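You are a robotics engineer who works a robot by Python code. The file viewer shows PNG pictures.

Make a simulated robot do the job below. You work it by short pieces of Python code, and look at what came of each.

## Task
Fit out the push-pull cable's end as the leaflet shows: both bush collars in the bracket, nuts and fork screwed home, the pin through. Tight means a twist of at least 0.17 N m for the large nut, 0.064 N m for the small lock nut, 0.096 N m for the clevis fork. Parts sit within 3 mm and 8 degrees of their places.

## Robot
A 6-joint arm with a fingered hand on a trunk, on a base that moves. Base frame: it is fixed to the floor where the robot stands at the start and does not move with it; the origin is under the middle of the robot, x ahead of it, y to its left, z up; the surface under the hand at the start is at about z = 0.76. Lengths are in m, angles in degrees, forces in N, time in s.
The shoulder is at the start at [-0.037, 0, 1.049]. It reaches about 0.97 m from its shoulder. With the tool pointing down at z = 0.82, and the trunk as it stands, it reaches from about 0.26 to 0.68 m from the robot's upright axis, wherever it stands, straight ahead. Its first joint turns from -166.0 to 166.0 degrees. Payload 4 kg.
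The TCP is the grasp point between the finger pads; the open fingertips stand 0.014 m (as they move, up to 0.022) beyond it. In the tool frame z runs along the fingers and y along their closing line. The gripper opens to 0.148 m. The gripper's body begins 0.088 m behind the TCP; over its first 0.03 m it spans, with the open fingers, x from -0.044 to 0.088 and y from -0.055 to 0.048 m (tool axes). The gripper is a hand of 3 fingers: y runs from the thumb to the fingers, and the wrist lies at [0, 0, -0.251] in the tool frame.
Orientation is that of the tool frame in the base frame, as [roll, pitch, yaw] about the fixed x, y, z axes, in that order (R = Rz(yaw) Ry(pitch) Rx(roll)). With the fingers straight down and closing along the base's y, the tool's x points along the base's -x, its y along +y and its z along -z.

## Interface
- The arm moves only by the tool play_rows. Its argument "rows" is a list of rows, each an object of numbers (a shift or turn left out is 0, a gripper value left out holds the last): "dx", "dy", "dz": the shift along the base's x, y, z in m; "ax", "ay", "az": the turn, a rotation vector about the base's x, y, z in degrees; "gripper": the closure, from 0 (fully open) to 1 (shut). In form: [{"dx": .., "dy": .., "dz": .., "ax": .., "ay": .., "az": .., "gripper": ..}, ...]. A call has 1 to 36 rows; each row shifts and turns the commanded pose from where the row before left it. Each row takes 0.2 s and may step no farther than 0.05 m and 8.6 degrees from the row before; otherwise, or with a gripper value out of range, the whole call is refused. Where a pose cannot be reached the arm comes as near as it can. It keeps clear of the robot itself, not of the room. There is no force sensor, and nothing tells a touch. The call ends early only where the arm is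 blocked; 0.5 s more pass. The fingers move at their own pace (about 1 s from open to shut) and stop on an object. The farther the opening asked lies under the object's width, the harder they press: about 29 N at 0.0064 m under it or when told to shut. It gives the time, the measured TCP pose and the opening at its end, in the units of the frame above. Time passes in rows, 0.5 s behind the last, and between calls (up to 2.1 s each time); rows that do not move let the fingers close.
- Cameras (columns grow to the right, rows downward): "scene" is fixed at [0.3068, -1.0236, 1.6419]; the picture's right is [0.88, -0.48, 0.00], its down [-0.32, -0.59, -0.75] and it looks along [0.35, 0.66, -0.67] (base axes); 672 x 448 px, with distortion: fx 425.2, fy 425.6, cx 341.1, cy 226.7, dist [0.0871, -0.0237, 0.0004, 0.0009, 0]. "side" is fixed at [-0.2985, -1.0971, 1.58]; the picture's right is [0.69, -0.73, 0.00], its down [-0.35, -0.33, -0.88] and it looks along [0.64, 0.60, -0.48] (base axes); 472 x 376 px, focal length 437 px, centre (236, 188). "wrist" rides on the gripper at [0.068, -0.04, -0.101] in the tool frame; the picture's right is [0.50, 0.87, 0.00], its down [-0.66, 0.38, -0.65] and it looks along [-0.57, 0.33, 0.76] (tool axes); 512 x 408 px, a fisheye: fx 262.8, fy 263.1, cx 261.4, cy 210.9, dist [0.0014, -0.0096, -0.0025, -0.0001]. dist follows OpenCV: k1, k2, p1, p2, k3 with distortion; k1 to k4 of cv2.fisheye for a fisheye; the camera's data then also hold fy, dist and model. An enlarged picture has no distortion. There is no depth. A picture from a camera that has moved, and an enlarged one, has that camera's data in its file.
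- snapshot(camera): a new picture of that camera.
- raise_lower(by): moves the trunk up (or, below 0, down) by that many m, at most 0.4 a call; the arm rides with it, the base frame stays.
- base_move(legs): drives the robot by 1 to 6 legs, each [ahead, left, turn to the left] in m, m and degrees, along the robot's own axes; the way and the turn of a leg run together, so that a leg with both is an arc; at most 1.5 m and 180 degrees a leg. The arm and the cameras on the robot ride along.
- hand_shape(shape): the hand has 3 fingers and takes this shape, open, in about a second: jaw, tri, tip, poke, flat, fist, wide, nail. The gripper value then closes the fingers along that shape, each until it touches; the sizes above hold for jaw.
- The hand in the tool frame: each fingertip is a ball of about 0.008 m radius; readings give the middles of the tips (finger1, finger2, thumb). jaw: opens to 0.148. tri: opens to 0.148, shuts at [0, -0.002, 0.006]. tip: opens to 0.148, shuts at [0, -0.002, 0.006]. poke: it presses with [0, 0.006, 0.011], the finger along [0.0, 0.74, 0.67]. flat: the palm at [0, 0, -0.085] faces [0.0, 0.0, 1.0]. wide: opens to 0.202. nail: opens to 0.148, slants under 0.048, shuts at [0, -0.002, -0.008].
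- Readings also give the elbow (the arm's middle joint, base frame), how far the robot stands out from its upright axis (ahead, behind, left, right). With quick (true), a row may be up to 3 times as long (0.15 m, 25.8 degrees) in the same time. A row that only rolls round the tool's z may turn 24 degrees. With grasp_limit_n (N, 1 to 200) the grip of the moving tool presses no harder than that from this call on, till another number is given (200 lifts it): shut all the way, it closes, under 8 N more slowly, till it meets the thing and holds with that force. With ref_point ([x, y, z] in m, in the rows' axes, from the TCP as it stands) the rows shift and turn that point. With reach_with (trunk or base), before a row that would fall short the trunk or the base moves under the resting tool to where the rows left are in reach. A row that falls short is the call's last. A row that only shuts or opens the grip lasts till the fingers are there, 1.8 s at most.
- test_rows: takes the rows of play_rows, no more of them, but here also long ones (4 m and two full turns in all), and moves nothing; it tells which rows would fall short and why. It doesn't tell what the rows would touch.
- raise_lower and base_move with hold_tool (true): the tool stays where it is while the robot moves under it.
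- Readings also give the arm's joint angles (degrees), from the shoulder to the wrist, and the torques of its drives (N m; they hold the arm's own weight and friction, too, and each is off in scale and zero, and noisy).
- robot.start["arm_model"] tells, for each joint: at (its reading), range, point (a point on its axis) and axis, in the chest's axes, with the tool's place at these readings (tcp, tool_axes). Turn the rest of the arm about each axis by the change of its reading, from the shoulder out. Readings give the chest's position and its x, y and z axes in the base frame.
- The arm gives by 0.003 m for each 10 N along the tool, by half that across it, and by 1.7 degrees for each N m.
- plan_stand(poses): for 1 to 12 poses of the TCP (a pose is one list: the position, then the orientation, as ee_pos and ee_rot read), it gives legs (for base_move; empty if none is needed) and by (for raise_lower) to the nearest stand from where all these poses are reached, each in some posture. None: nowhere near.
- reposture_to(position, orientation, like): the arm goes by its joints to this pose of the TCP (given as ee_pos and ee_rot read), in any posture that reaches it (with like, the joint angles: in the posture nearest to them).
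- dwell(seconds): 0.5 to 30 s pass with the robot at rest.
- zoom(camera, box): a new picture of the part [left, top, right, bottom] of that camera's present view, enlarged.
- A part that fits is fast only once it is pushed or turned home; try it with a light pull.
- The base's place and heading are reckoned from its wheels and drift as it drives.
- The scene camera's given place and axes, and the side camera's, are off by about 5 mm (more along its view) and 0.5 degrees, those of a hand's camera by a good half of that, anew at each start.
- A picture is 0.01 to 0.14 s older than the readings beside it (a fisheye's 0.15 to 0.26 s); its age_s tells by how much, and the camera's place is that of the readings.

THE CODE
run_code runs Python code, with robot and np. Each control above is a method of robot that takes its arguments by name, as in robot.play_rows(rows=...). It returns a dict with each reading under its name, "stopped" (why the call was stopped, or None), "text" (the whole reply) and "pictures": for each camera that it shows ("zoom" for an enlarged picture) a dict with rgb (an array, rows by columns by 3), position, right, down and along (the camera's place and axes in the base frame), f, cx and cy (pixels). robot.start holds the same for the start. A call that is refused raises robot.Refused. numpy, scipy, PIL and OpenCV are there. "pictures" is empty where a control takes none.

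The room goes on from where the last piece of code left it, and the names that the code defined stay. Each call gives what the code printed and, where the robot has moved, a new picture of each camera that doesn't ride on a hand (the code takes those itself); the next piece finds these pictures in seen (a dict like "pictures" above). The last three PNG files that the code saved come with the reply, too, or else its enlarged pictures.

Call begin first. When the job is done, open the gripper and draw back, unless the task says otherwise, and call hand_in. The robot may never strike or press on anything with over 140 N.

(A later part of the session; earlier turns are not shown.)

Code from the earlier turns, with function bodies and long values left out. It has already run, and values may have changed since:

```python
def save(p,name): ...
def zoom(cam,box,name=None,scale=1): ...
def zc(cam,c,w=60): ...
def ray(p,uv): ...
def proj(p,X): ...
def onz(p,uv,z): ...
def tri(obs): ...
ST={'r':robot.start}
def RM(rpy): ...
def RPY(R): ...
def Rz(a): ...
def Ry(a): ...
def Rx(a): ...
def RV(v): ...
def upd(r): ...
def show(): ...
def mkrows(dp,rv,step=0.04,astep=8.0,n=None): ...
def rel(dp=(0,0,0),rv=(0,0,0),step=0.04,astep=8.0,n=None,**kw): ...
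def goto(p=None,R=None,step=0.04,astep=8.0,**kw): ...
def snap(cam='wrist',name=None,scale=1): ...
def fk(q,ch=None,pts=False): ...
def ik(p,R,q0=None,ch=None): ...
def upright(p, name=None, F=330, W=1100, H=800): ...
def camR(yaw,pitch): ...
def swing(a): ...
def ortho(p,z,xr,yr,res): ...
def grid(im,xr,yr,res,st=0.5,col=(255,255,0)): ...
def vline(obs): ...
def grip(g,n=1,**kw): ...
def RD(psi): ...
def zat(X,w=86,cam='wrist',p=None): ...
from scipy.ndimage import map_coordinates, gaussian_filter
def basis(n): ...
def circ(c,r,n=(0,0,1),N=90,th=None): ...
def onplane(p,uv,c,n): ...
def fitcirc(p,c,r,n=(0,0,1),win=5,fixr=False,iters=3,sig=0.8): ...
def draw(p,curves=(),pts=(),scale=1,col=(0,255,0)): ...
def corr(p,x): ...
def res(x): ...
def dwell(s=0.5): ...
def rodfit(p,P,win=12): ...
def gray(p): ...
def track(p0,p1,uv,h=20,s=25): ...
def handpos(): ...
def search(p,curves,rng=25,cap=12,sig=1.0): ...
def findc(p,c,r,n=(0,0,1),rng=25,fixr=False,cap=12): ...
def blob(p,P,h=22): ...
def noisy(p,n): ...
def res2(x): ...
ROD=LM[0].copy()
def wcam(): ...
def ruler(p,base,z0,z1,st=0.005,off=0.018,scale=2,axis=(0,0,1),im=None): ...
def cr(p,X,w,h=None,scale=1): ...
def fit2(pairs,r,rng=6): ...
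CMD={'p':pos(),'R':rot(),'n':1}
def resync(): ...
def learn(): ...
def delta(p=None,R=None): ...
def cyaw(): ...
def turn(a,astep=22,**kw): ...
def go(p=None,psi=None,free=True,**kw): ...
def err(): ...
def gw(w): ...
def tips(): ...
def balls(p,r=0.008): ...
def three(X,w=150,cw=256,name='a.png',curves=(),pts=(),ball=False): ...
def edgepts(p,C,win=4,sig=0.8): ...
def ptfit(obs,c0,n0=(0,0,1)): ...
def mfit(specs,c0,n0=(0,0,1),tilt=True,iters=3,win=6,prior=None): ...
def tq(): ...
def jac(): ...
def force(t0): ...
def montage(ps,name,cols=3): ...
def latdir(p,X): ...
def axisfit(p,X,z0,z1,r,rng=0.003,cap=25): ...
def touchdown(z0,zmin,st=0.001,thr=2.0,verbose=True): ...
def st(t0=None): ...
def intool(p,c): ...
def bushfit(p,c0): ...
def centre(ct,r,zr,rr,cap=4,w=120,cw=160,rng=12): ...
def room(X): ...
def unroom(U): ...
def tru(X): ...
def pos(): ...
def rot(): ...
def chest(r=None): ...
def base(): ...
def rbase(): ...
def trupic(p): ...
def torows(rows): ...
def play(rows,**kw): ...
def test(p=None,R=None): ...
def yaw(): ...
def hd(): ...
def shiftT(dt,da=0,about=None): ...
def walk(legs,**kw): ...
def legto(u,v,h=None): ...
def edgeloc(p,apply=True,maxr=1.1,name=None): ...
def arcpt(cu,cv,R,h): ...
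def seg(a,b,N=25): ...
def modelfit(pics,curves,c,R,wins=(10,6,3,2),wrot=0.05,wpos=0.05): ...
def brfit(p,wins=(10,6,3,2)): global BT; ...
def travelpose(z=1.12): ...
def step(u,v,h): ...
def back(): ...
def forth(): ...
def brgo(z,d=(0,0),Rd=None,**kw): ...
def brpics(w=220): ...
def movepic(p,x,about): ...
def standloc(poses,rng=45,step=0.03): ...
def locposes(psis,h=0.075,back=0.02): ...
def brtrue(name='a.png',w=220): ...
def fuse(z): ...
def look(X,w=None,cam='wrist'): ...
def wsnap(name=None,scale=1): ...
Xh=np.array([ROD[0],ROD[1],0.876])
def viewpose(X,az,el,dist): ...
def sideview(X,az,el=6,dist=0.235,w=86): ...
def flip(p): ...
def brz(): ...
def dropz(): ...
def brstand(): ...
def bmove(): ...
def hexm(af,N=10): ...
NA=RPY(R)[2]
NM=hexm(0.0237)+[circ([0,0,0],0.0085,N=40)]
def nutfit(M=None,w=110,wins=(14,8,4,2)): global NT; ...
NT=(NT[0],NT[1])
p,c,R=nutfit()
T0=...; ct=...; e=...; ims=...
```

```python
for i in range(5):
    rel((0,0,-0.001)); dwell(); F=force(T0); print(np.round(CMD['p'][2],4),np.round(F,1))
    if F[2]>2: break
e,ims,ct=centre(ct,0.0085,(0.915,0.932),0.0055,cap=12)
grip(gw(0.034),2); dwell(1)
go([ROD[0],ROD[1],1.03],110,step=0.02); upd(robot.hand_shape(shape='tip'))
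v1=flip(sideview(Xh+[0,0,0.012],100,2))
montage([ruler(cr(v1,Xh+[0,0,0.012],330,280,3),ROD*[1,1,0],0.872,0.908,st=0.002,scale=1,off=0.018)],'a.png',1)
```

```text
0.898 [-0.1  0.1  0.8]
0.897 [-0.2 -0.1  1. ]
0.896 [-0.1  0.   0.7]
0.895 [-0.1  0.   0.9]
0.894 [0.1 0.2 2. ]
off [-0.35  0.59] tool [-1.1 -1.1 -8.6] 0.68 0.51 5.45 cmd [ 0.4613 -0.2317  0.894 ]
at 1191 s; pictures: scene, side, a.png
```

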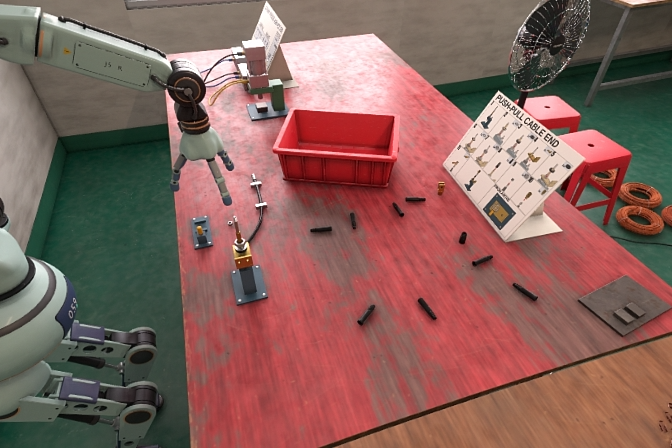

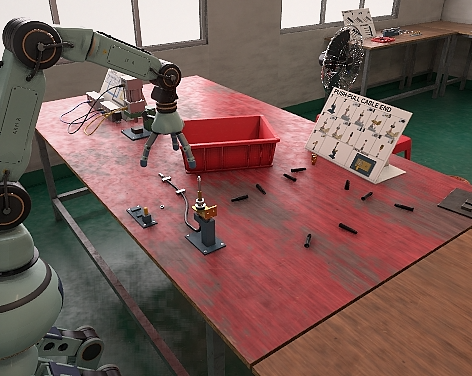

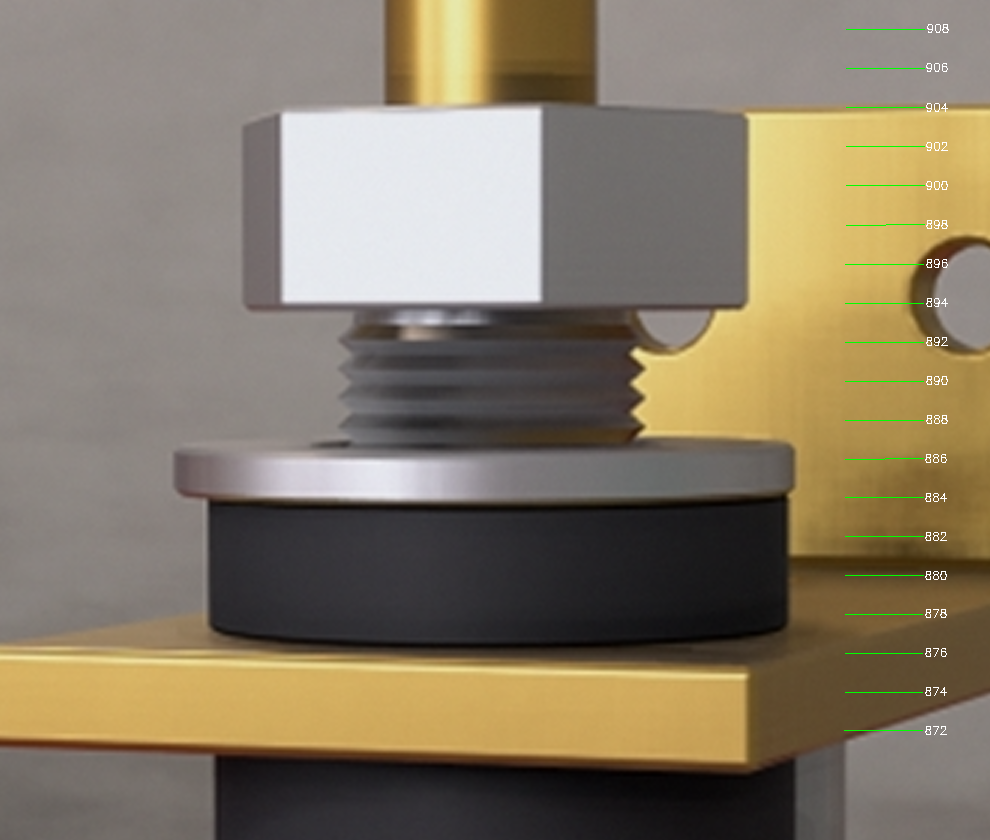

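```python
AXC=np.array([ROD[0]+0.0008,ROD[1]+0.0003])
grip(gw(0.036),grasp_limit_n=12)
go(np.r_[AXC,1.03],230); go(np.r_[AXC,0.925],230,step=0.02); go(np.r_[AXC,0.9045],230,step=0.005); T0=(tq()+(dwell() and tq()))/2
def hexang(z,af=0.0237,rb=0.0085,w=110,rng=16):
    """find the nut's flats in the wrist picture; returns angle (mod 60), centre"""
    p=look([ROD[0],ROD[1],z],w); best=None
    for a in np.arange(0,60,4):
        sh,sc=search(p,[np.array([ROD[0],ROD[1],z])+C@Rz(a).T for C in hexm(af,6)],rng=rng,cap=10)
        if best is None or sc>best[0]: best=(sc,a,sh)
    c0=onz(p,proj(p,[ROD[0],ROD[1],z])+best[2],z)
    c,R,q=modelfit([p],[hexm(af)],c0,Rz(best[1]),wins=(5,3,2),wrot=0.4,wpos=0.5)
    return RPY(R)[2]%60,c,q,draw(p,[c+C@R.T for C in hexm(af)])
a,c,q,im0=hexang(0.9033); print(a,c,q,'fingers',(cyaw()-30)%60)
for w in [0.028,0.024,0.020]: grip(gw(w),2); st(T0)
dwell(); print(force(T0),tq())
rel((0,0,-0.001))
def tstep(a,dz=0,n=None,**kw):
    n=n or int(np.ceil(abs(a)/15)); 
    play([dict(az=a/n,dz=dz/n)]*n,**kw); dwell()
    F=force(T0); print('psi',round(cyaw(),1),'z',round(CMD['p'][2],4),'t7',tq()[6],'F',np.round(F,1),'w',ST['r']['grip_width'],'lag',err()[1][2]); return F
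for i in range(5):
    F=tstep(-60,-0.00025)
    if abs(tq()[6])>0.12 or np.linalg.norm(F)>12: break
a,c,q,im1=hexang(0.902); print(a,c,q,'fingers',(cyaw()-30)%60)
montage([im0,im1,cr(look(Xh+[0,0,0.02],cam='side'),Xh+[0,0,0.02],128,128,4)],'a.png')
```

```text
20.337722204549724 [ 0.4605 -0.2303  0.9013] 0.9821428571428571 fingers 19.99017630115577
0.0274 [[19.1, 11.8, 6.3], [-19.8, 10.1, 6.6], [0.2, -23.2, 6.3]] [0.8 0.6 0.1] [-0.2 -0.  -0.1]
0.0231 [[17.6, 9.5, 5.4], [-17.7, 10.6, 5.4], [0.2, -20.1, 5.9]] [ 0.6  0.7 -0.1] [-0.5 -0.1  1.2]
0.023 [[14.2, 8.9, 5.3], [-15.1, 9.0, 4.3], [0.8, -16.8, 5.2]] [ 0.2  0.5 -1. ] [-0.8  0.2 -1. ]
[-0.8694  0.2154 -1.05  ] [  0.78 -24.83   0.28  -5.06  -0.06  -0.28   0.02]
psi 170.0 z 0.9032 t7 0.03 F [-3.   1.3  2.2] w 0.023 lag 0.09
psi 110.0 z 0.903 t7 0.02 F [-3.   1.5  2.3] w 0.0233 lag -0.11
psi 50.0 z 0.9027 t7 0.05 F [-0.5 -0.8  2.2] w 0.0232 lag -0.21
psi -10.0 z 0.9025 t7 0.04 F [-4.6 -0.7  3.2] w 0.0232 lag -0.41
psi -70.0 z 0.9022 t7 0.0 F [-0.6 -0.2  0.6] w 0.0233 lag -0.11
20.896361471429433 [ 0.4588 -0.2317  0.9004] 0.8703703703703703 fingers 19.990176301155742
at 1214 s; pictures: scene, side, a.png
```

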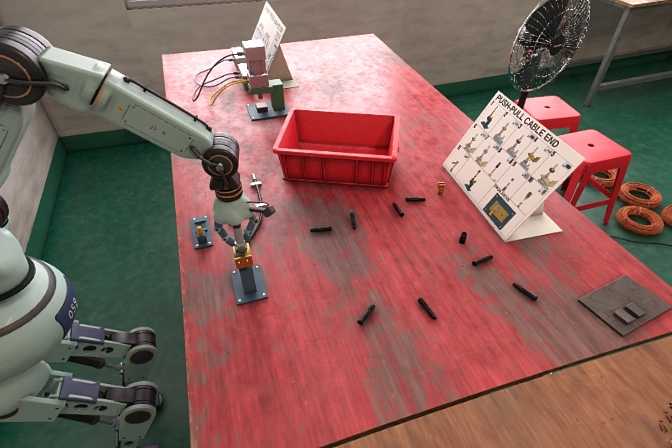

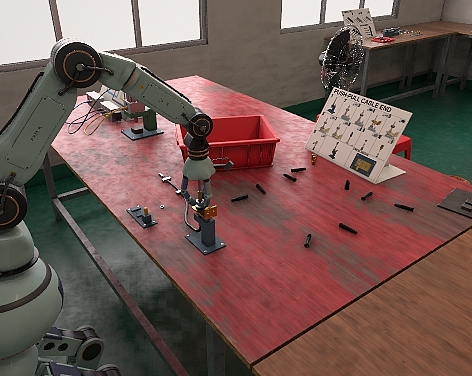

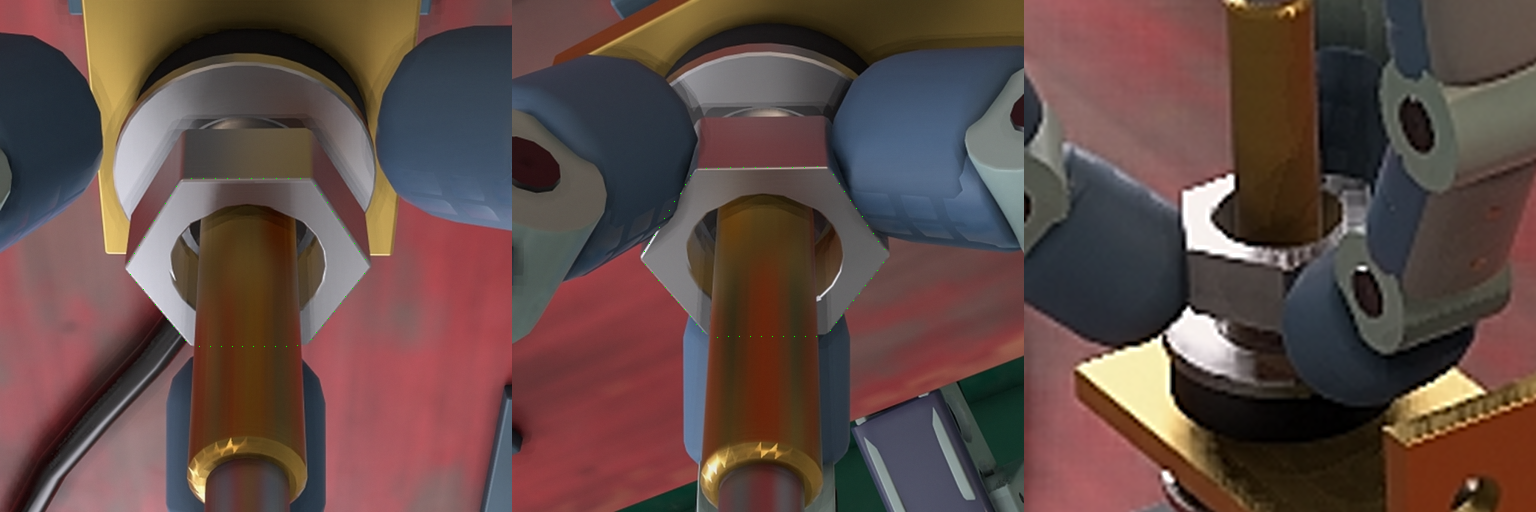

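```python
def escore(p,curves,cap=15):
    if '_g' not in p:
        im=gaussian_filter(np.asarray(p['rgb']).astype(np.float32),(0.8,0.8,0)); p['_g']=np.gradient(im,axis=(0,1))
    gy,gx=p['_g']; s=0; n=0
    for C in curves:
        U=proj(p,C); T=np.gradient(U,axis=0); Nn=np.stack([T[:,1],-T[:,0]],1); Nn/=np.linalg.norm(Nn,axis=1)[:,None]
        g=np.stack([map_coordinates(gx[...,k],[U[:,1],U[:,0]],order=1)*Nn[:,0]+map_coordinates(gy[...,k],[U[:,1],U[:,0]],order=1)*Nn[:,1] for k in range(3)],1)
        s+=np.sum(np.tanh(np.linalg.norm(g,axis=1)/cap)); n+=len(C)
    return s/n
def nutz(a,z0,af=0.0237,rb=0.0085,dz=0.004):
    out=[]
    for cam in ['scene','side']:
        p=look([ROD[0],ROD[1],z0],cam=cam); zs=np.arange(z0-dz,z0+dz,0.0001)
        sc=[escore(p,[np.array([ROD[0],ROD[1],z])+C@Rz(a).T for C in hexm(af,10)+[circ([0,0,0],rb,N=30)]],25) for z in zs]
        out.append((round(zs[np.argmax(sc)],4),round(max(sc),2)))
    return out
grip(gw(0.036),2); AXC[0]-=0.0006
turn(300); go(np.r_[AXC,0.903],230); print(nutz(20.5,0.902))
```

```text
[(np.float64(0.9024), np.float64(0.78)), (np.float64(0.9021), np.float64(0.81))]
at 1220 s; pictures: scene, side, 1903_zoom.png, 1904_zoom.png
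```

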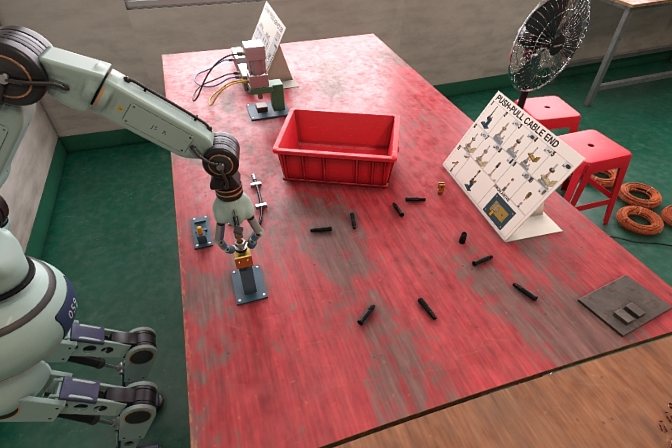

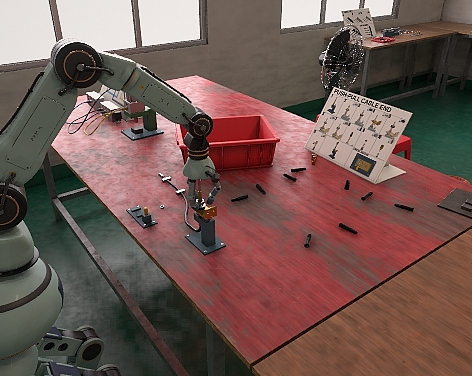

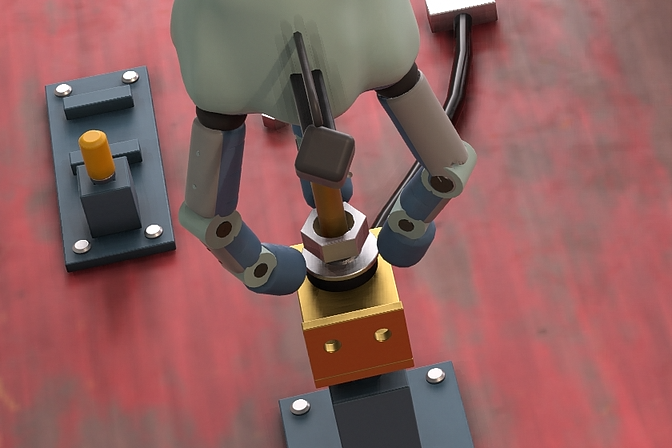

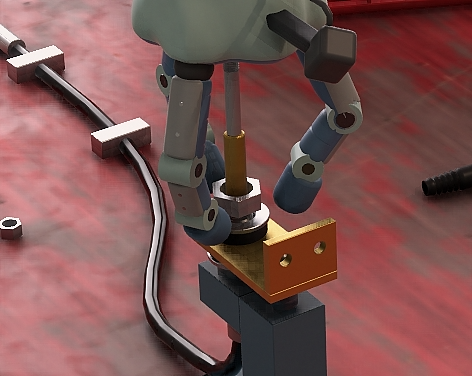

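```python
zn=0.9022; done=False
for k in range(6):
    go(np.r_[AXC,max(zn+0.0012,0.8975)],230,free=False)
    for w in [0.026,0.020]: grip(gw(w),2)
    for i in range(5):
        near=zn<0.8975
        for j in range(3 if near else 1):
            F=tstep(-20 if near else -60,(-0.00025/(3 if near else 1)) if CMD['p'][2]>0.897 else 0)
            if abs(tq()[6])>0.1 or np.linalg.norm(F)>14: done=True; break
        zn-=0.00025
        if done: break
    if done: break
    grip(gw(0.036),2); turn(300); dwell(); m=nutz(20.5,zn,dz=0.002); print('nut top',m,zn); zn=(m[0][0]+m[1][0])/2
a,c,q,im1=hexang(zn); print(a,c,q,'fingers',(cyaw()-30)%60)
montage([im1,cr(look(Xh+[0,0,0.02],cam='side'),Xh+[0,0,0.02],128,128,4)],'a.png',2)
```

```text
psi 170.0 z 0.9032 t7 0.03 F [ 2.4 -1.9 -6.1] w 0.0239 lag -0.02
psi 110.0 z 0.9029 t7 0.0 F [-0.9 -0.  -2.2] w 0.0239 lag 0.38
psi 50.0 z 0.9027 t7 0.01 F [-1.3 -0.1 -2. ] w 0.024 lag 0.28
psi -10.0 z 0.9024 t7 0.01 F [-0.8 -0.6 -1.6] w 0.0233 lag -0.02
psi -70.0 z 0.9022 t7 0.03 F [-3.6  1.6  1.4] w 0.0233 lag 0.38
nut top [(np.float64(0.901), np.float64(0.78)), (np.float64(0.9008), np.float64(0.82))] 0.9009500000000001
psi 170.0 z 0.9019 t7 0.0 F [0.4 0.8 0.2] w 0.0242 lag 0.08
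psi 110.0 z 0.9016 t7 0.02 F [-0.  -0.2  0.3] w 0.024 lag -0.02
psi 50.0 z 0.9014 t7 0.0 F [-0.3  0.2  0.3] w 0.024 lag -0.02
psi -10.0 z 0.9011 t7 0.04 F [ 0.  -0.4 -0.1] w 0.0247 lag -0.12
psi -70.0 z 0.9009 t7 0.03 F [-1.  -1.2  0.6] w 0.0247 lag 0.18
nut top [(np.float64(0.8998), np.float64(0.78)), (np.float64(0.8996), np.float64(0.82))] 0.8996500000000002
psi 170.0 z 0.9006 t7 0.12 F [-0.6 -0.2  2.9] w 0.0236 lag -0.02
25.720233996421566 [ 0.4598 -0.2322  0.8983] 0.9444444444444444 fingers 20.00000000000003
at 1260 s; pictures: scene, side, a.png
```

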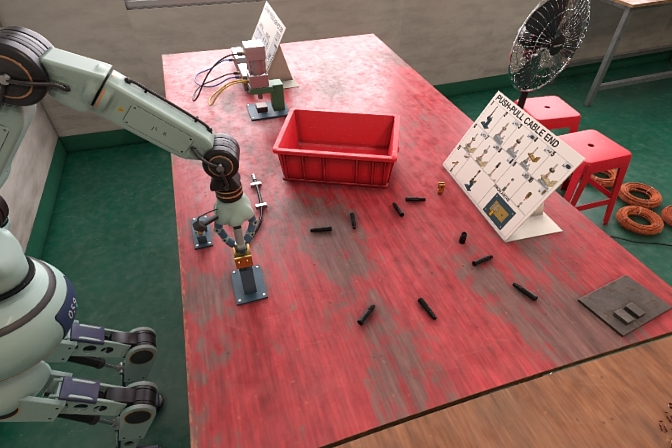

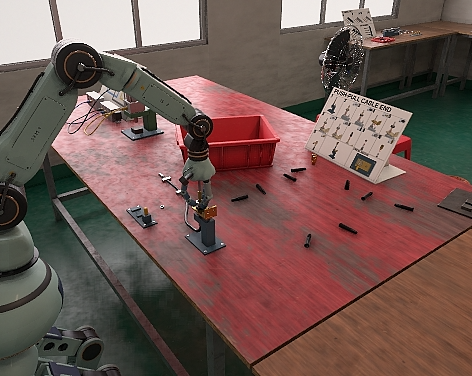

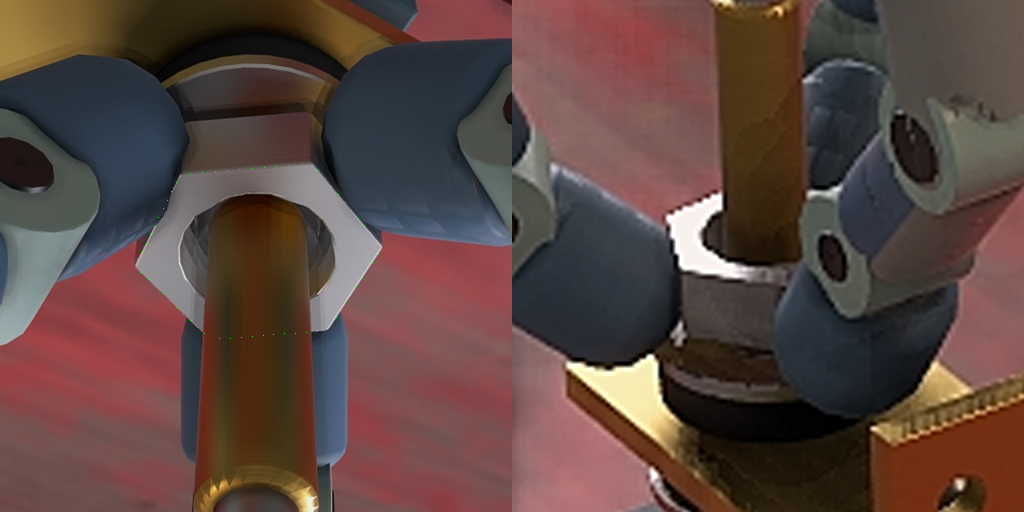

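```python
grip(gw(0.036),2); go(np.r_[AXC,0.9028],170,free=False); print(force(T0))
a,c,q,im1=hexang(zn); print(a,c,q,nutz(a,zn,dz=0.002))
psi=230+((a-20+30)%60-30); go(np.r_[AXC,0.9028],psi,free=False)
for w in [0.026,0.020]: grip(gw(w),2)
dwell(); print(force(T0),tq()[6])
for i in range(6):
    F=tstep(-10,0)
    if abs(tq()[6])>0.13: break
a,c,q,im1=hexang(zn); print(a,c,q,'fingers',(cyaw()-30)%60)
montage([im1,cr(look(Xh+[0,0,0.02],cam='side'),Xh+[0,0,0.02],128,128,4)],'a.png',2)
```

```text
[-0.0131 -0.3122 -0.0715]
25.622510345906882 [ 0.4594 -0.2317  0.8986] 1.0 [(np.float64(0.8994), np.float64(0.33)), (np.float64(0.8993), np.float64(0.77))]
[-2.0628  0.8835  1.547 ] 0.01
psi 225.6 z 0.9028 t7 -0.02 F [-0.1  1.1  0.5] w 0.0248 lag 0.46
psi 215.6 z 0.9028 t7 -0.02 F [-2.2  1.9  1.5] w 0.0248 lag 0.16
psi 205.6 z 0.9028 t7 0.01 F [-0.5  0.  -0. ] w 0.025 lag 0.26
psi 195.6 z 0.9028 t7 0.02 F [-0.4 -0.1  0.1] w 0.0246 lag 0.06
psi 185.6 z 0.9028 t7 0.02 F [-0.1 -0.2  0.4] w 0.0246 lag 0.06
psi 175.6 z 0.9028 t7 0.02 F [-3.1  1.  -0.5] w 0.0241 lag 0.26
26.325814877474073 [ 0.4608 -0.232   0.8985] 0.8936170212765957 fingers 25.62251034590693
at 1274 s; pictures: scene, side, a.png
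```

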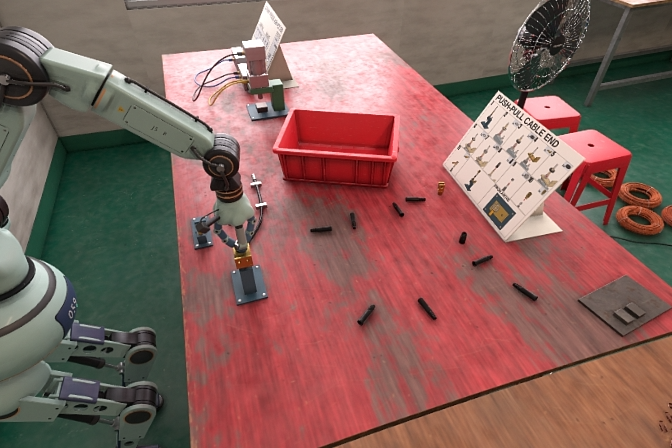

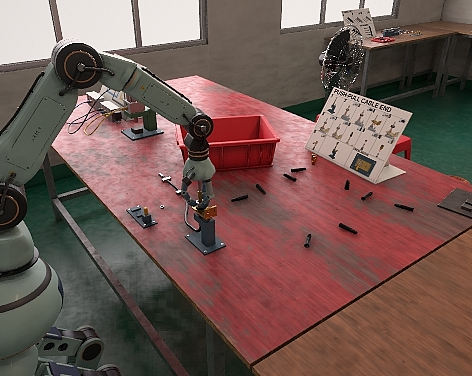

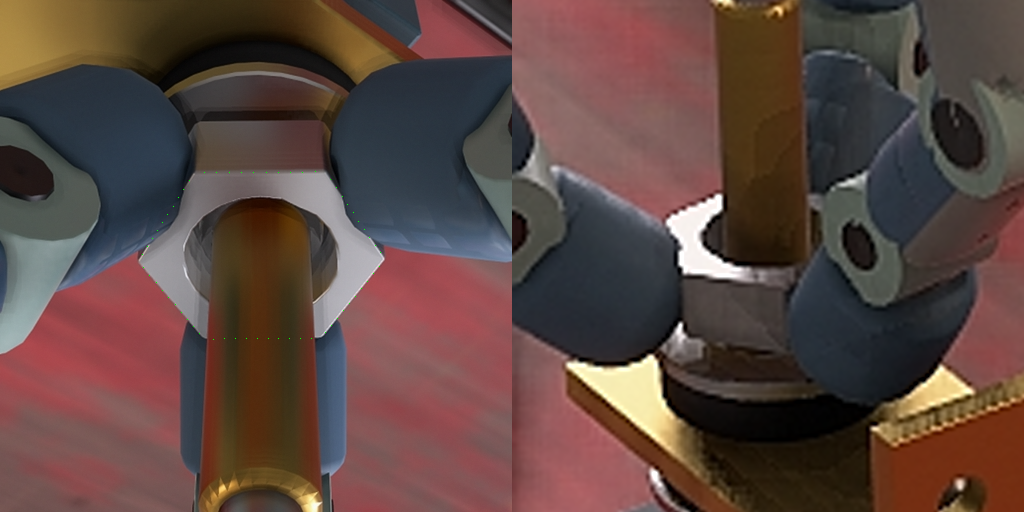

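```python
zn=0.8991; done=False; ZT=0.9026
def runstroke(psi_end,zn,fine_below,thr,pitch=0.0015,dzf=0):
    while cyaw()-20>=psi_end-0.5:
        a=20 if (zn<fine_below or cyaw()-60<psi_end-0.5) else 60
        F=tstep(-a,-dzf*pitch*a/360); zn-=pitch*a/360
        if abs(tq()[6])>thr or np.linalg.norm(F)>16: return zn,True
    return zn,False
zn,done=runstroke(-75,zn,0.8968,0.09)
for k in range(4):
    if done: break
    grip(gw(0.036),2); turn(230-cyaw()); dwell(); a,c,q,im1=hexang(zn); m=nutz(a,zn,dz=0.002); print('nut',a,m,zn); zn=(m[0][0]+m[1][0])/2
    go(np.r_[AXC,ZT],210+((a-0+30)%60-30)+ (0 if (a+30)%60-30>-5 else 0),free=False)
    for w in [0.026,0.020]: grip(gw(w),2)
    print('fingers',(cyaw()-30)%60)
    zn,done=runstroke(-90,zn,0.8968,0.09)
a,c,q,im1=hexang(zn); print(a,c,q,'fingers',(cyaw()-30)%60,zn)
montage([im1,cr(look(Xh+[0,0,0.02],cam='side'),Xh+[0,0,0.02],128,128,4)],'a.png',2)
```

```text
psi 115.6 z 0.9028 t7 0.0 F [ 0.8  3.8 -1.9] w 0.0244 lag -0.24
psi 55.6 z 0.9028 t7 0.0 F [ 0.7  1.3 -3.3] w 0.0256 lag 0.16
psi -4.4 z 0.9028 t7 -0.01 F [-0.9  0.2 -1.6] w 0.0242 lag 0.16
psi -64.4 z 0.9028 t7 0.02 F [-0.8 -0.3 -2. ] w 0.0239 lag 0.26
nut 26.479978899718645 [(np.float64(0.8982), np.float64(0.78)), (np.float64(0.8981), np.float64(0.82))] 0.8981000000000001
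fingers 26.479978899718617
psi 176.5 z 0.9026 t7 0.05 F [-0.6 -0.2 -1.6] w 0.0229 lag 0.1
psi 116.5 z 0.9026 t7 0.01 F [-1.   0.  -1.9] w 0.0226 lag 0.3
psi 56.5 z 0.9026 t7 0.0 F [-0.8  0.6 -1.9] w 0.0226 lag 0.1
psi -3.5 z 0.9026 t7 0.06 F [-0.2  0.5 -1.9] w 0.0226 lag 0.4
psi -63.5 z 0.9026 t7 0.04 F [-0.9 -0.3 -1.5] w 0.0225 lag 0.0
psi -83.5 z 0.9026 t7 0.04 F [-2.1 -0.  -1.1] w 0.0225 lag 0.2
nut 6.806204850449796 [(np.float64(0.8971), np.float64(0.77)), (np.float64(0.897), np.float64(0.81))] 0.8968166666666668
fingers 6.806204850449916
psi 156.8 z 0.9026 t7 0.03 F [ 2.3  3.3 -0.7] w 0.027 lag 0.38
psi 96.8 z 0.9026 t7 0.09 F [ 3.4 -2.5 -2.5] w 0.027 lag 0.48
psi 76.8 z 0.9026 t7 0.12 F [ 3.1 -2.8 -2.5] w 0.0271 lag 0.38
53.50075195809864 [ 0.4593 -0.2328  0.895 ] 0.925 fingers 46.80620485044993 0.8964666666666667
at 1313 s; pictures: scene, side, a.png
```

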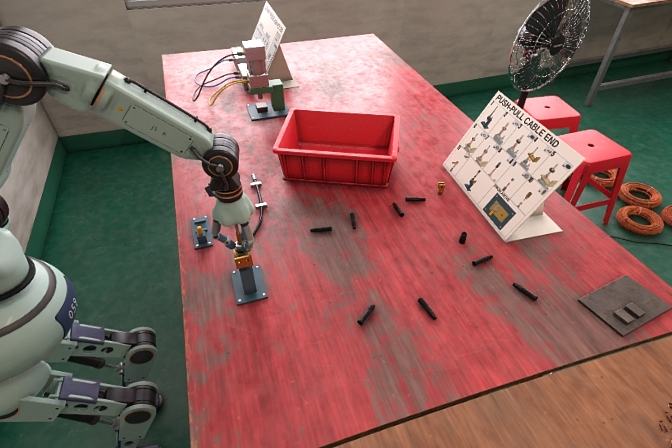

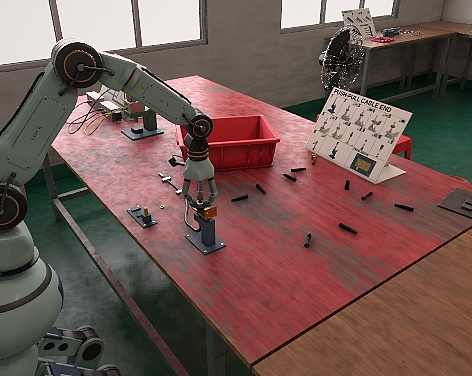

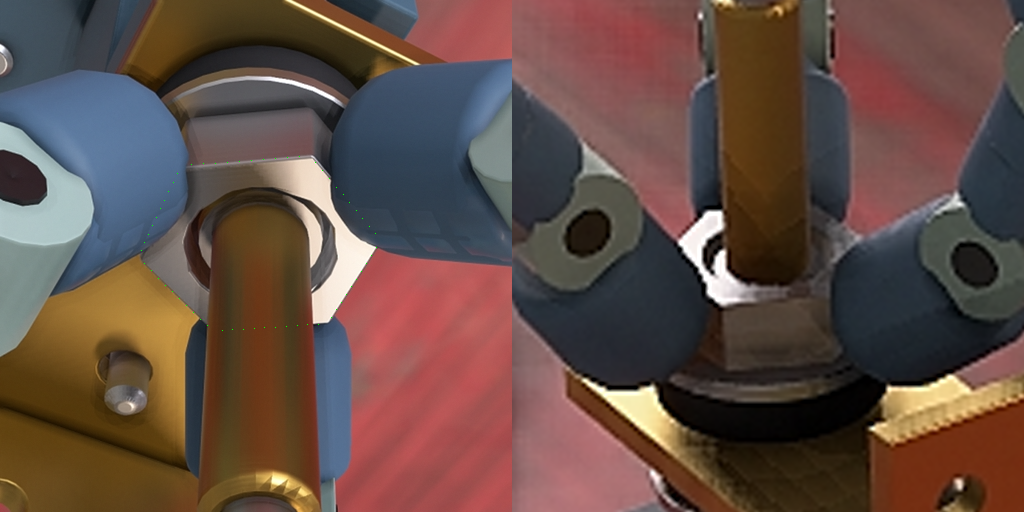

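```python
grip(gw(0.036),2,grasp_limit_n=22); turn(200-cyaw()); dwell(); a,c,q,im1=hexang(0.8962); print(a,q,nutz(a,0.8962,dz=0.002))
go(np.r_[AXC,0.9022],210+((a+30)%60-30),free=False); z7=[]
for i in range(6): dwell(); z7.append(tq()[6])
print('zero',np.mean(z7),np.std(z7),force(T0))
for w in [0.026,0.016]: grip(gw(w),2)
dwell(); st(T0)
def t7(n=4):
    v=[]
    for i in range(n): dwell(); v.append(tq()[6])
    return float(np.mean(v))
LOG=[]
for i in range(22):
    F=tstep(-10,0); t=t7(3); a,c,q,im1=hexang(0.896); print('   mean',round(t,3),'nut',round(a,1),'fingers',round((cyaw()-30)%60,1),round(q,2)); LOG.append((cyaw(),t,a))
    if t>0.29 or np.linalg.norm(F)>16 or 18<(a-(cyaw()-30))%60<50: break
montage([im1,cr(look(Xh+[0,0,0.02],cam='side'),Xh+[0,0,0.02],128,128,4)],'a.png',2)
```

```text
52.51648753040107 0.875 [(np.float64(0.8965), np.float64(0.73)), (np.float64(0.8965), np.float64(0.77))]
zero 0.02 0.011547005383792514 [ 0.1315 -0.1586  0.0213]
0.0242 [[14.8, 8.6, 5.0], [-14.2, 9.6, 5.1], [-0.2, -17.9, 5.2]] [-0.3  0.3 -3. ] [-0.6  1.3  0.5]
psi 192.5 z 0.9022 t7 0.1 F [1.7 2.4 0.1] w 0.0243 lag 0.07
   mean 0.14 nut 48.7 fingers 42.5 0.89
psi 182.5 z 0.9022 t7 0.24 F [ 1.8  2.3 -0.5] w 0.0238 lag 0.67
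   mean 0.27 nut 39.8 fingers 32.5 0.93
psi 172.5 z 0.9022 t7 0.3 F [-2.8  2.1  3. ] w 0.0233 lag 0.37
   mean 0.23 nut 26.1 fingers 22.5 0.87
psi 162.5 z 0.9022 t7 0.33 F [-2.3  1.6 -0.8] w 0.0236 lag 0.87
   mean 0.267 nut 21.4 fingers 12.5 0.91
psi 152.5 z 0.9022 t7 0.3 F [-1.3  4.5 -0.6] w 0.023 lag 0.57
   mean 0.26 nut 10.3 fingers 2.5 0.89
psi 142.5 z 0.9022 t7 0.32 F [ 1.1  3.6 -2.4] w 0.0229 lag 0.67
   mean 0.293 nut 1.6 fingers 52.5 0.95
at 1340 s; pictures: scene, side, a.png
```

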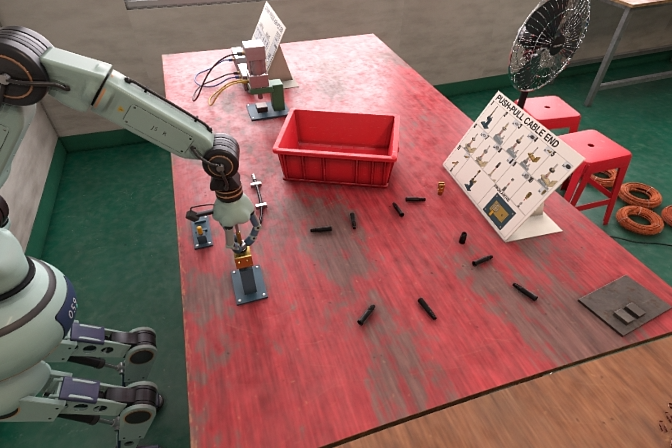

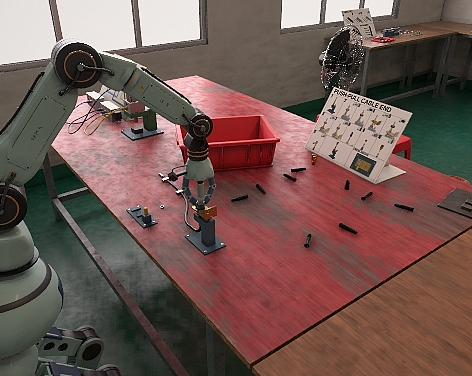

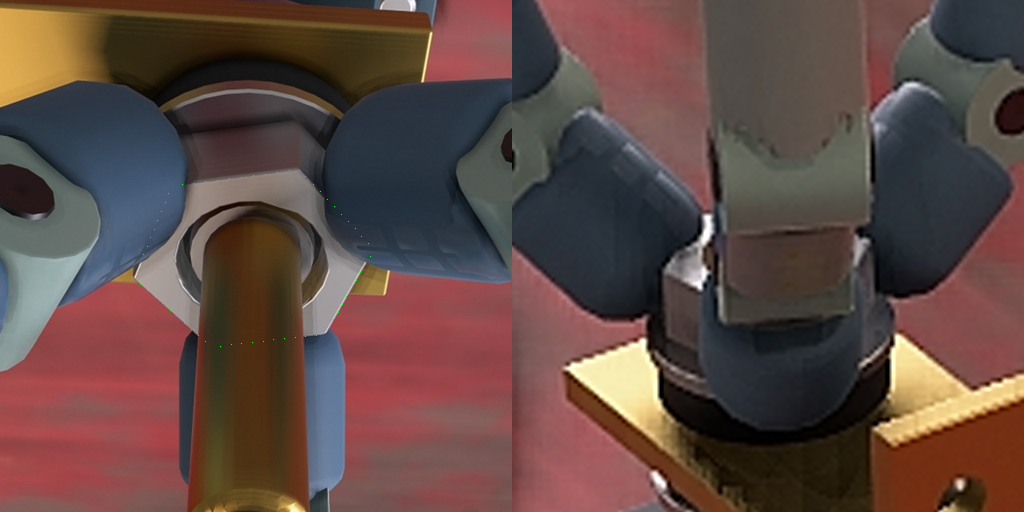

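```python
tstep(4,0); grip(gw(0.036),2); dwell(); a,c,q,im1=hexang(0.8962); print(a,q,nutz(a,0.8962,dz=0.002))
go([ROD[0],ROD[1],1.03],110,step=0.02); grip(0)
v1=flip(sideview(Xh+[0,0,0.0105],100,0,dist=0.22))
montage([ruler(cr(v1,Xh+[0,0,0.008],330,240,4),ROD*[1,1,0],0.872,0.9,st=0.002,scale=1,off=0.018)],'a.png',1)
```

```text
psi 146.5 z 0.9022 t7 0.22 F [0.5 4.2 0.4] w 0.0232 lag 0.07
1.902627834915514 0.9818181818181818 [(np.float64(0.8963), np.float64(0.69)), (np.float64(0.896), np.float64(0.46))]
at 1356 s; pictures: scene, side, a.png
```

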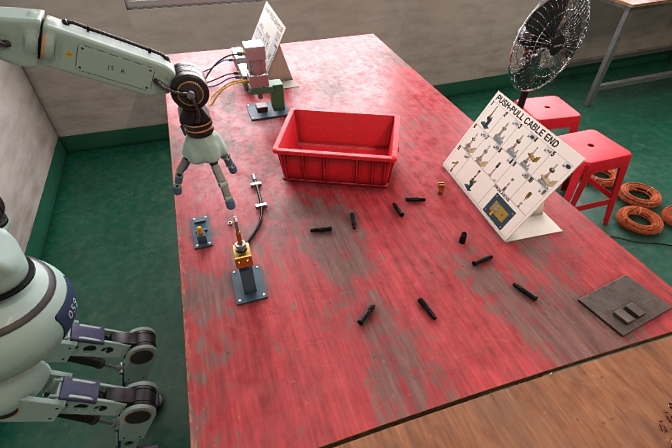

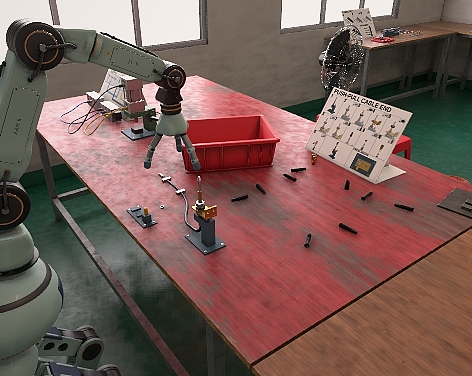

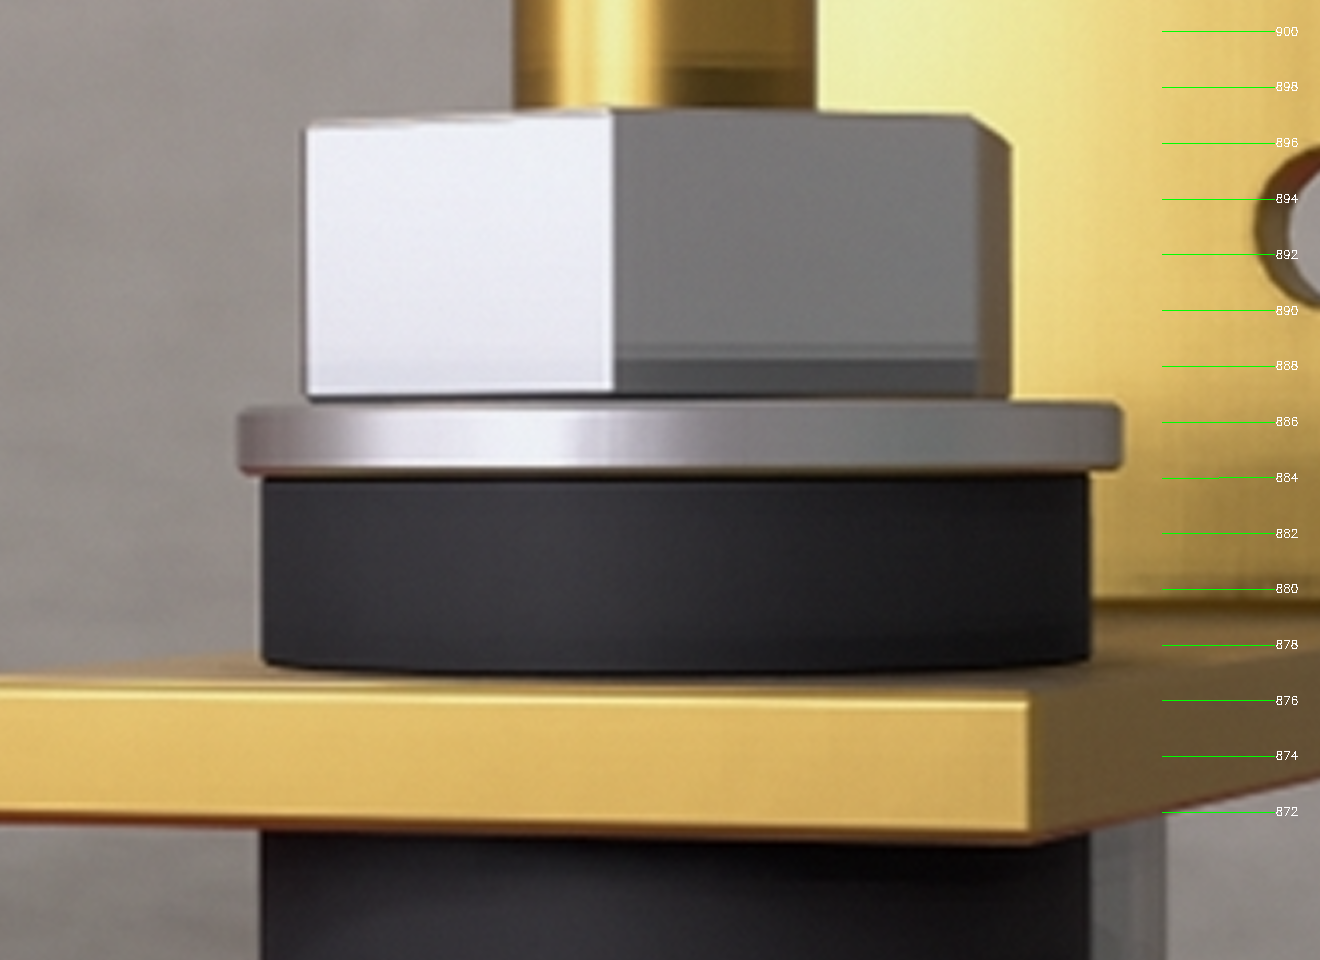

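```python
grip(gw(0.036),grasp_limit_n=16)
go(np.r_[AXC,1.03],212); go(np.r_[AXC,0.925],212,step=0.02); go(np.r_[AXC,0.9045],212,step=0.005); T0=(tq()+(dwell() and tq()))/2
a,c,q,im1=hexang(0.8962); print(a,q,intool({'ee':(pos(),rot())},c))
for w in [0.026,0.018]: grip(gw(w),2)
dwell(); st(T0)
for i in range(8):
    F=tstep(-5,0); t=t7(3); a,c,q,im1=hexang(0.896); print('   mean',round(t,3),'nut',round(a,1),'fingers',round((cyaw()-30)%60,1),round(q,2))
    if t>0.25 or np.linalg.norm(F)>16 or 18<(a-(cyaw()-30))%60<50: break
montage([im1,cr(look(Xh+[0,0,0.02],cam='side'),Xh+[0,0,0.02],128,128,4),cr(look(Xh+[0,0,0.02],cam='scene'),Xh+[0,0,0.02],160,160,3.2)],'a.png',3)
```

```text
1.7375509572544627 0.9285714285714286 [-0.0011  0.0008  0.008 ]
0.022 [[11.6, 6.9, 3.4], [-12.1, 6.9, 3.6], [0.4, -11.9, 2.6]] [-1.6  0.4  1.9] [-0.9  2.4  6.6]
psi 207.0 z 0.9043 t7 0.18 F [-2.3  3.7  7.3] w 0.0212 lag 0.5
   mean 0.18 nut 30.9 fingers 57.0 0.74
at 1372 s; pictures: scene, side, a.png
```

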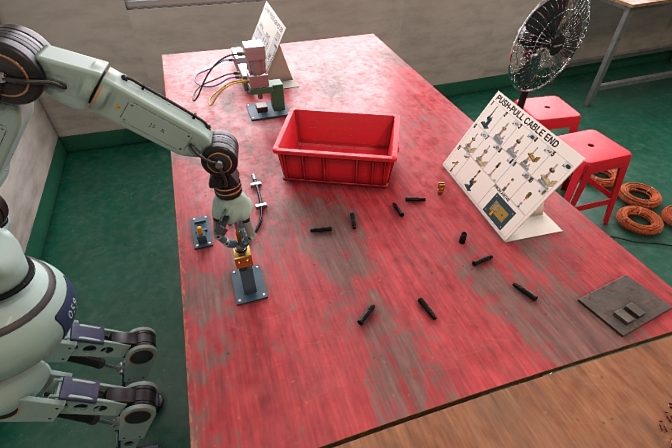

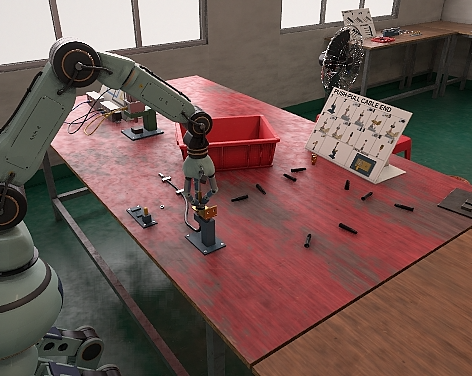

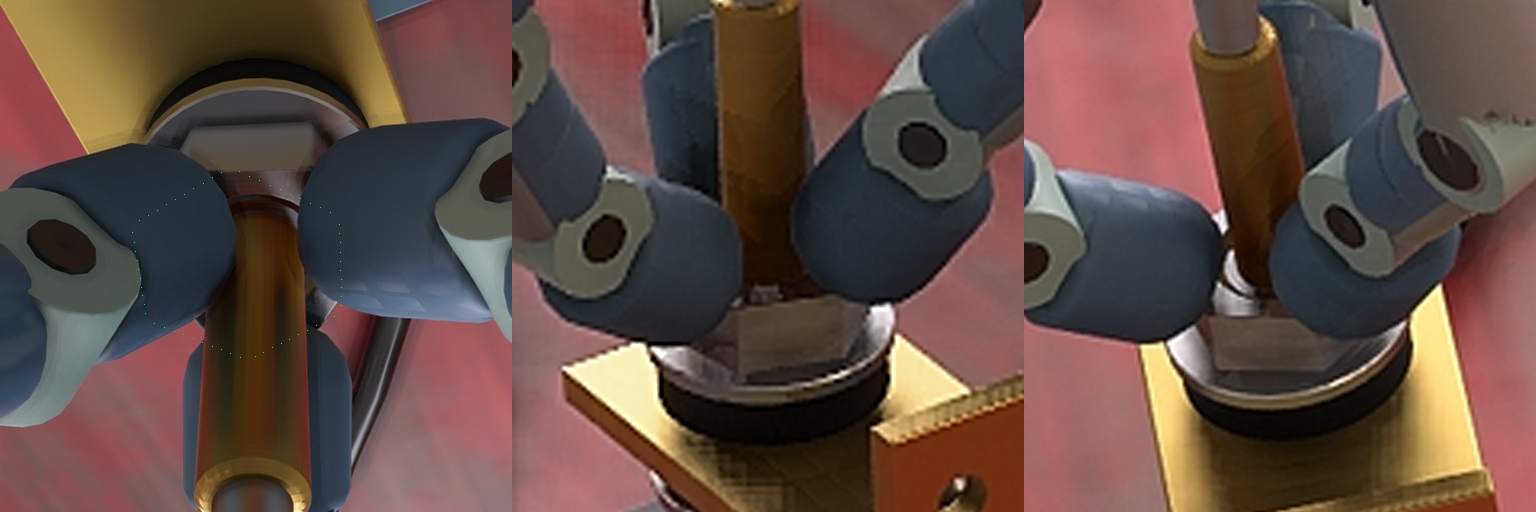

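```python
r=grip(gw(0.036),2)
st()
import inspect
```

```text
0.036 [[23.5, 13.2, 5.6], [-22.3, 12.7, 6.7], [-0.2, -26.0, 5.6]] [ 0.7 -1.3 -0.7] 
at 1373 s; pictures: scene, side
```

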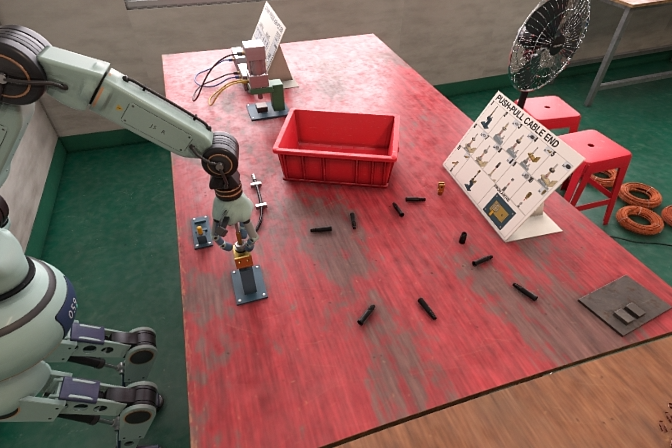

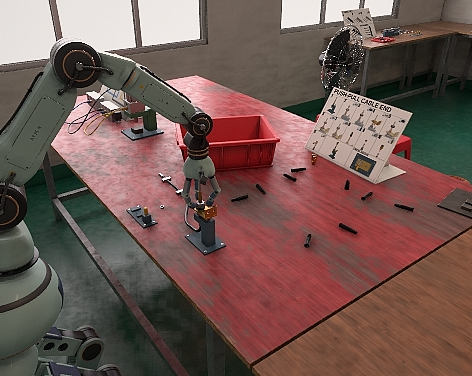

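```python
print(pos(),cyaw(),CMD['p'],AXC,tq())
a,c,q,im=hexang(0.8962)
print(a,c,q)
print(nutz(a,0.8962))
X=np.array([ROD[0],ROD[1],0.892])
montage([im,look(X,cam='scene',w=60),look(X,cam='side',w=50)],'m.png',3)
```

```text
[ 0.4602 -0.2335  0.9037] 206.98184964012017 [ 0.4595 -0.2322  0.9043] [ 0.4595 -0.2321] [  0.77 -23.77   0.4   -4.38  -0.04  -0.06   0.01]
1.154153485945663 [ 0.4604 -0.232   0.8951] 0.9454545454545454
[(np.float64(0.8964), np.float64(0.67)), (np.float64(0.8965), np.float64(0.8))]
at 1373 s; pictures: m.png
```

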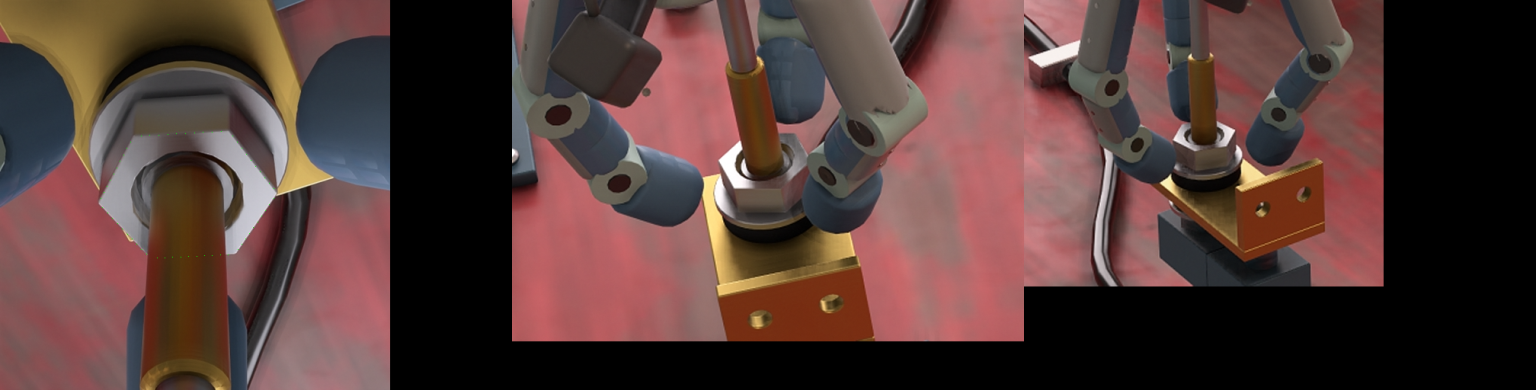

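```python
go([AXC[0],AXC[1],0.910],211.5); go([AXC[0],AXC[1],0.9027],211.5,step=0.004); dwell()
T0=tq(); dwell(); T0=(T0+tq())/2; print(pos(),T0)
for w in (0.031,0.027,0.023,0.018):
    grip(gw(w),2,grasp_limit_n=14); dwell(); st(T0)
print(pos(),tq())
montage([look(X,w=110),look(X,cam='scene',w=60),look(X,cam='side',w=50)],'m.png',3)
```

```text
[ 0.4589 -0.2327  0.9026] [  0.805 -23.26    0.43   -4.375  -0.04   -0.08    0.005]
0.0302 [[20.2, 11.5, 5.4], [-20.9, 11.2, 6.1], [0.3, -23.2, 5.7]] [-0.6 -0.5 -0.1] [ 0.1 -0.1 -0.1]
0.0273 [[17.8, 10.9, 6.2], [-19.1, 10.0, 5.7], [-0.7, -21.2, 6.1]] [-0.6 -0.5 -0.1] [ 0.1 -0.  -0.2]
0.0244 [[15.1, 7.2, 4.7], [-15.6, 9.1, 5.2], [-0.2, -18.4, 5.2]] [-0.5 -0.4 -0.2] [ 0.2  0.2 -0.4]
0.0247 [[13.0, 8.5, 3.6], [-15.2, 8.4, 3.8], [0.4, -17.4, 4.6]] [-1.8 -0.2 -0.1] [ 0.6 -0.2 -0.1]
[ 0.4577 -0.2324  0.9026] [  0.8  -22.85   0.42  -4.18  -0.05   0.07   0.02]
at 1383 s; pictures: scene, side, m.png
```

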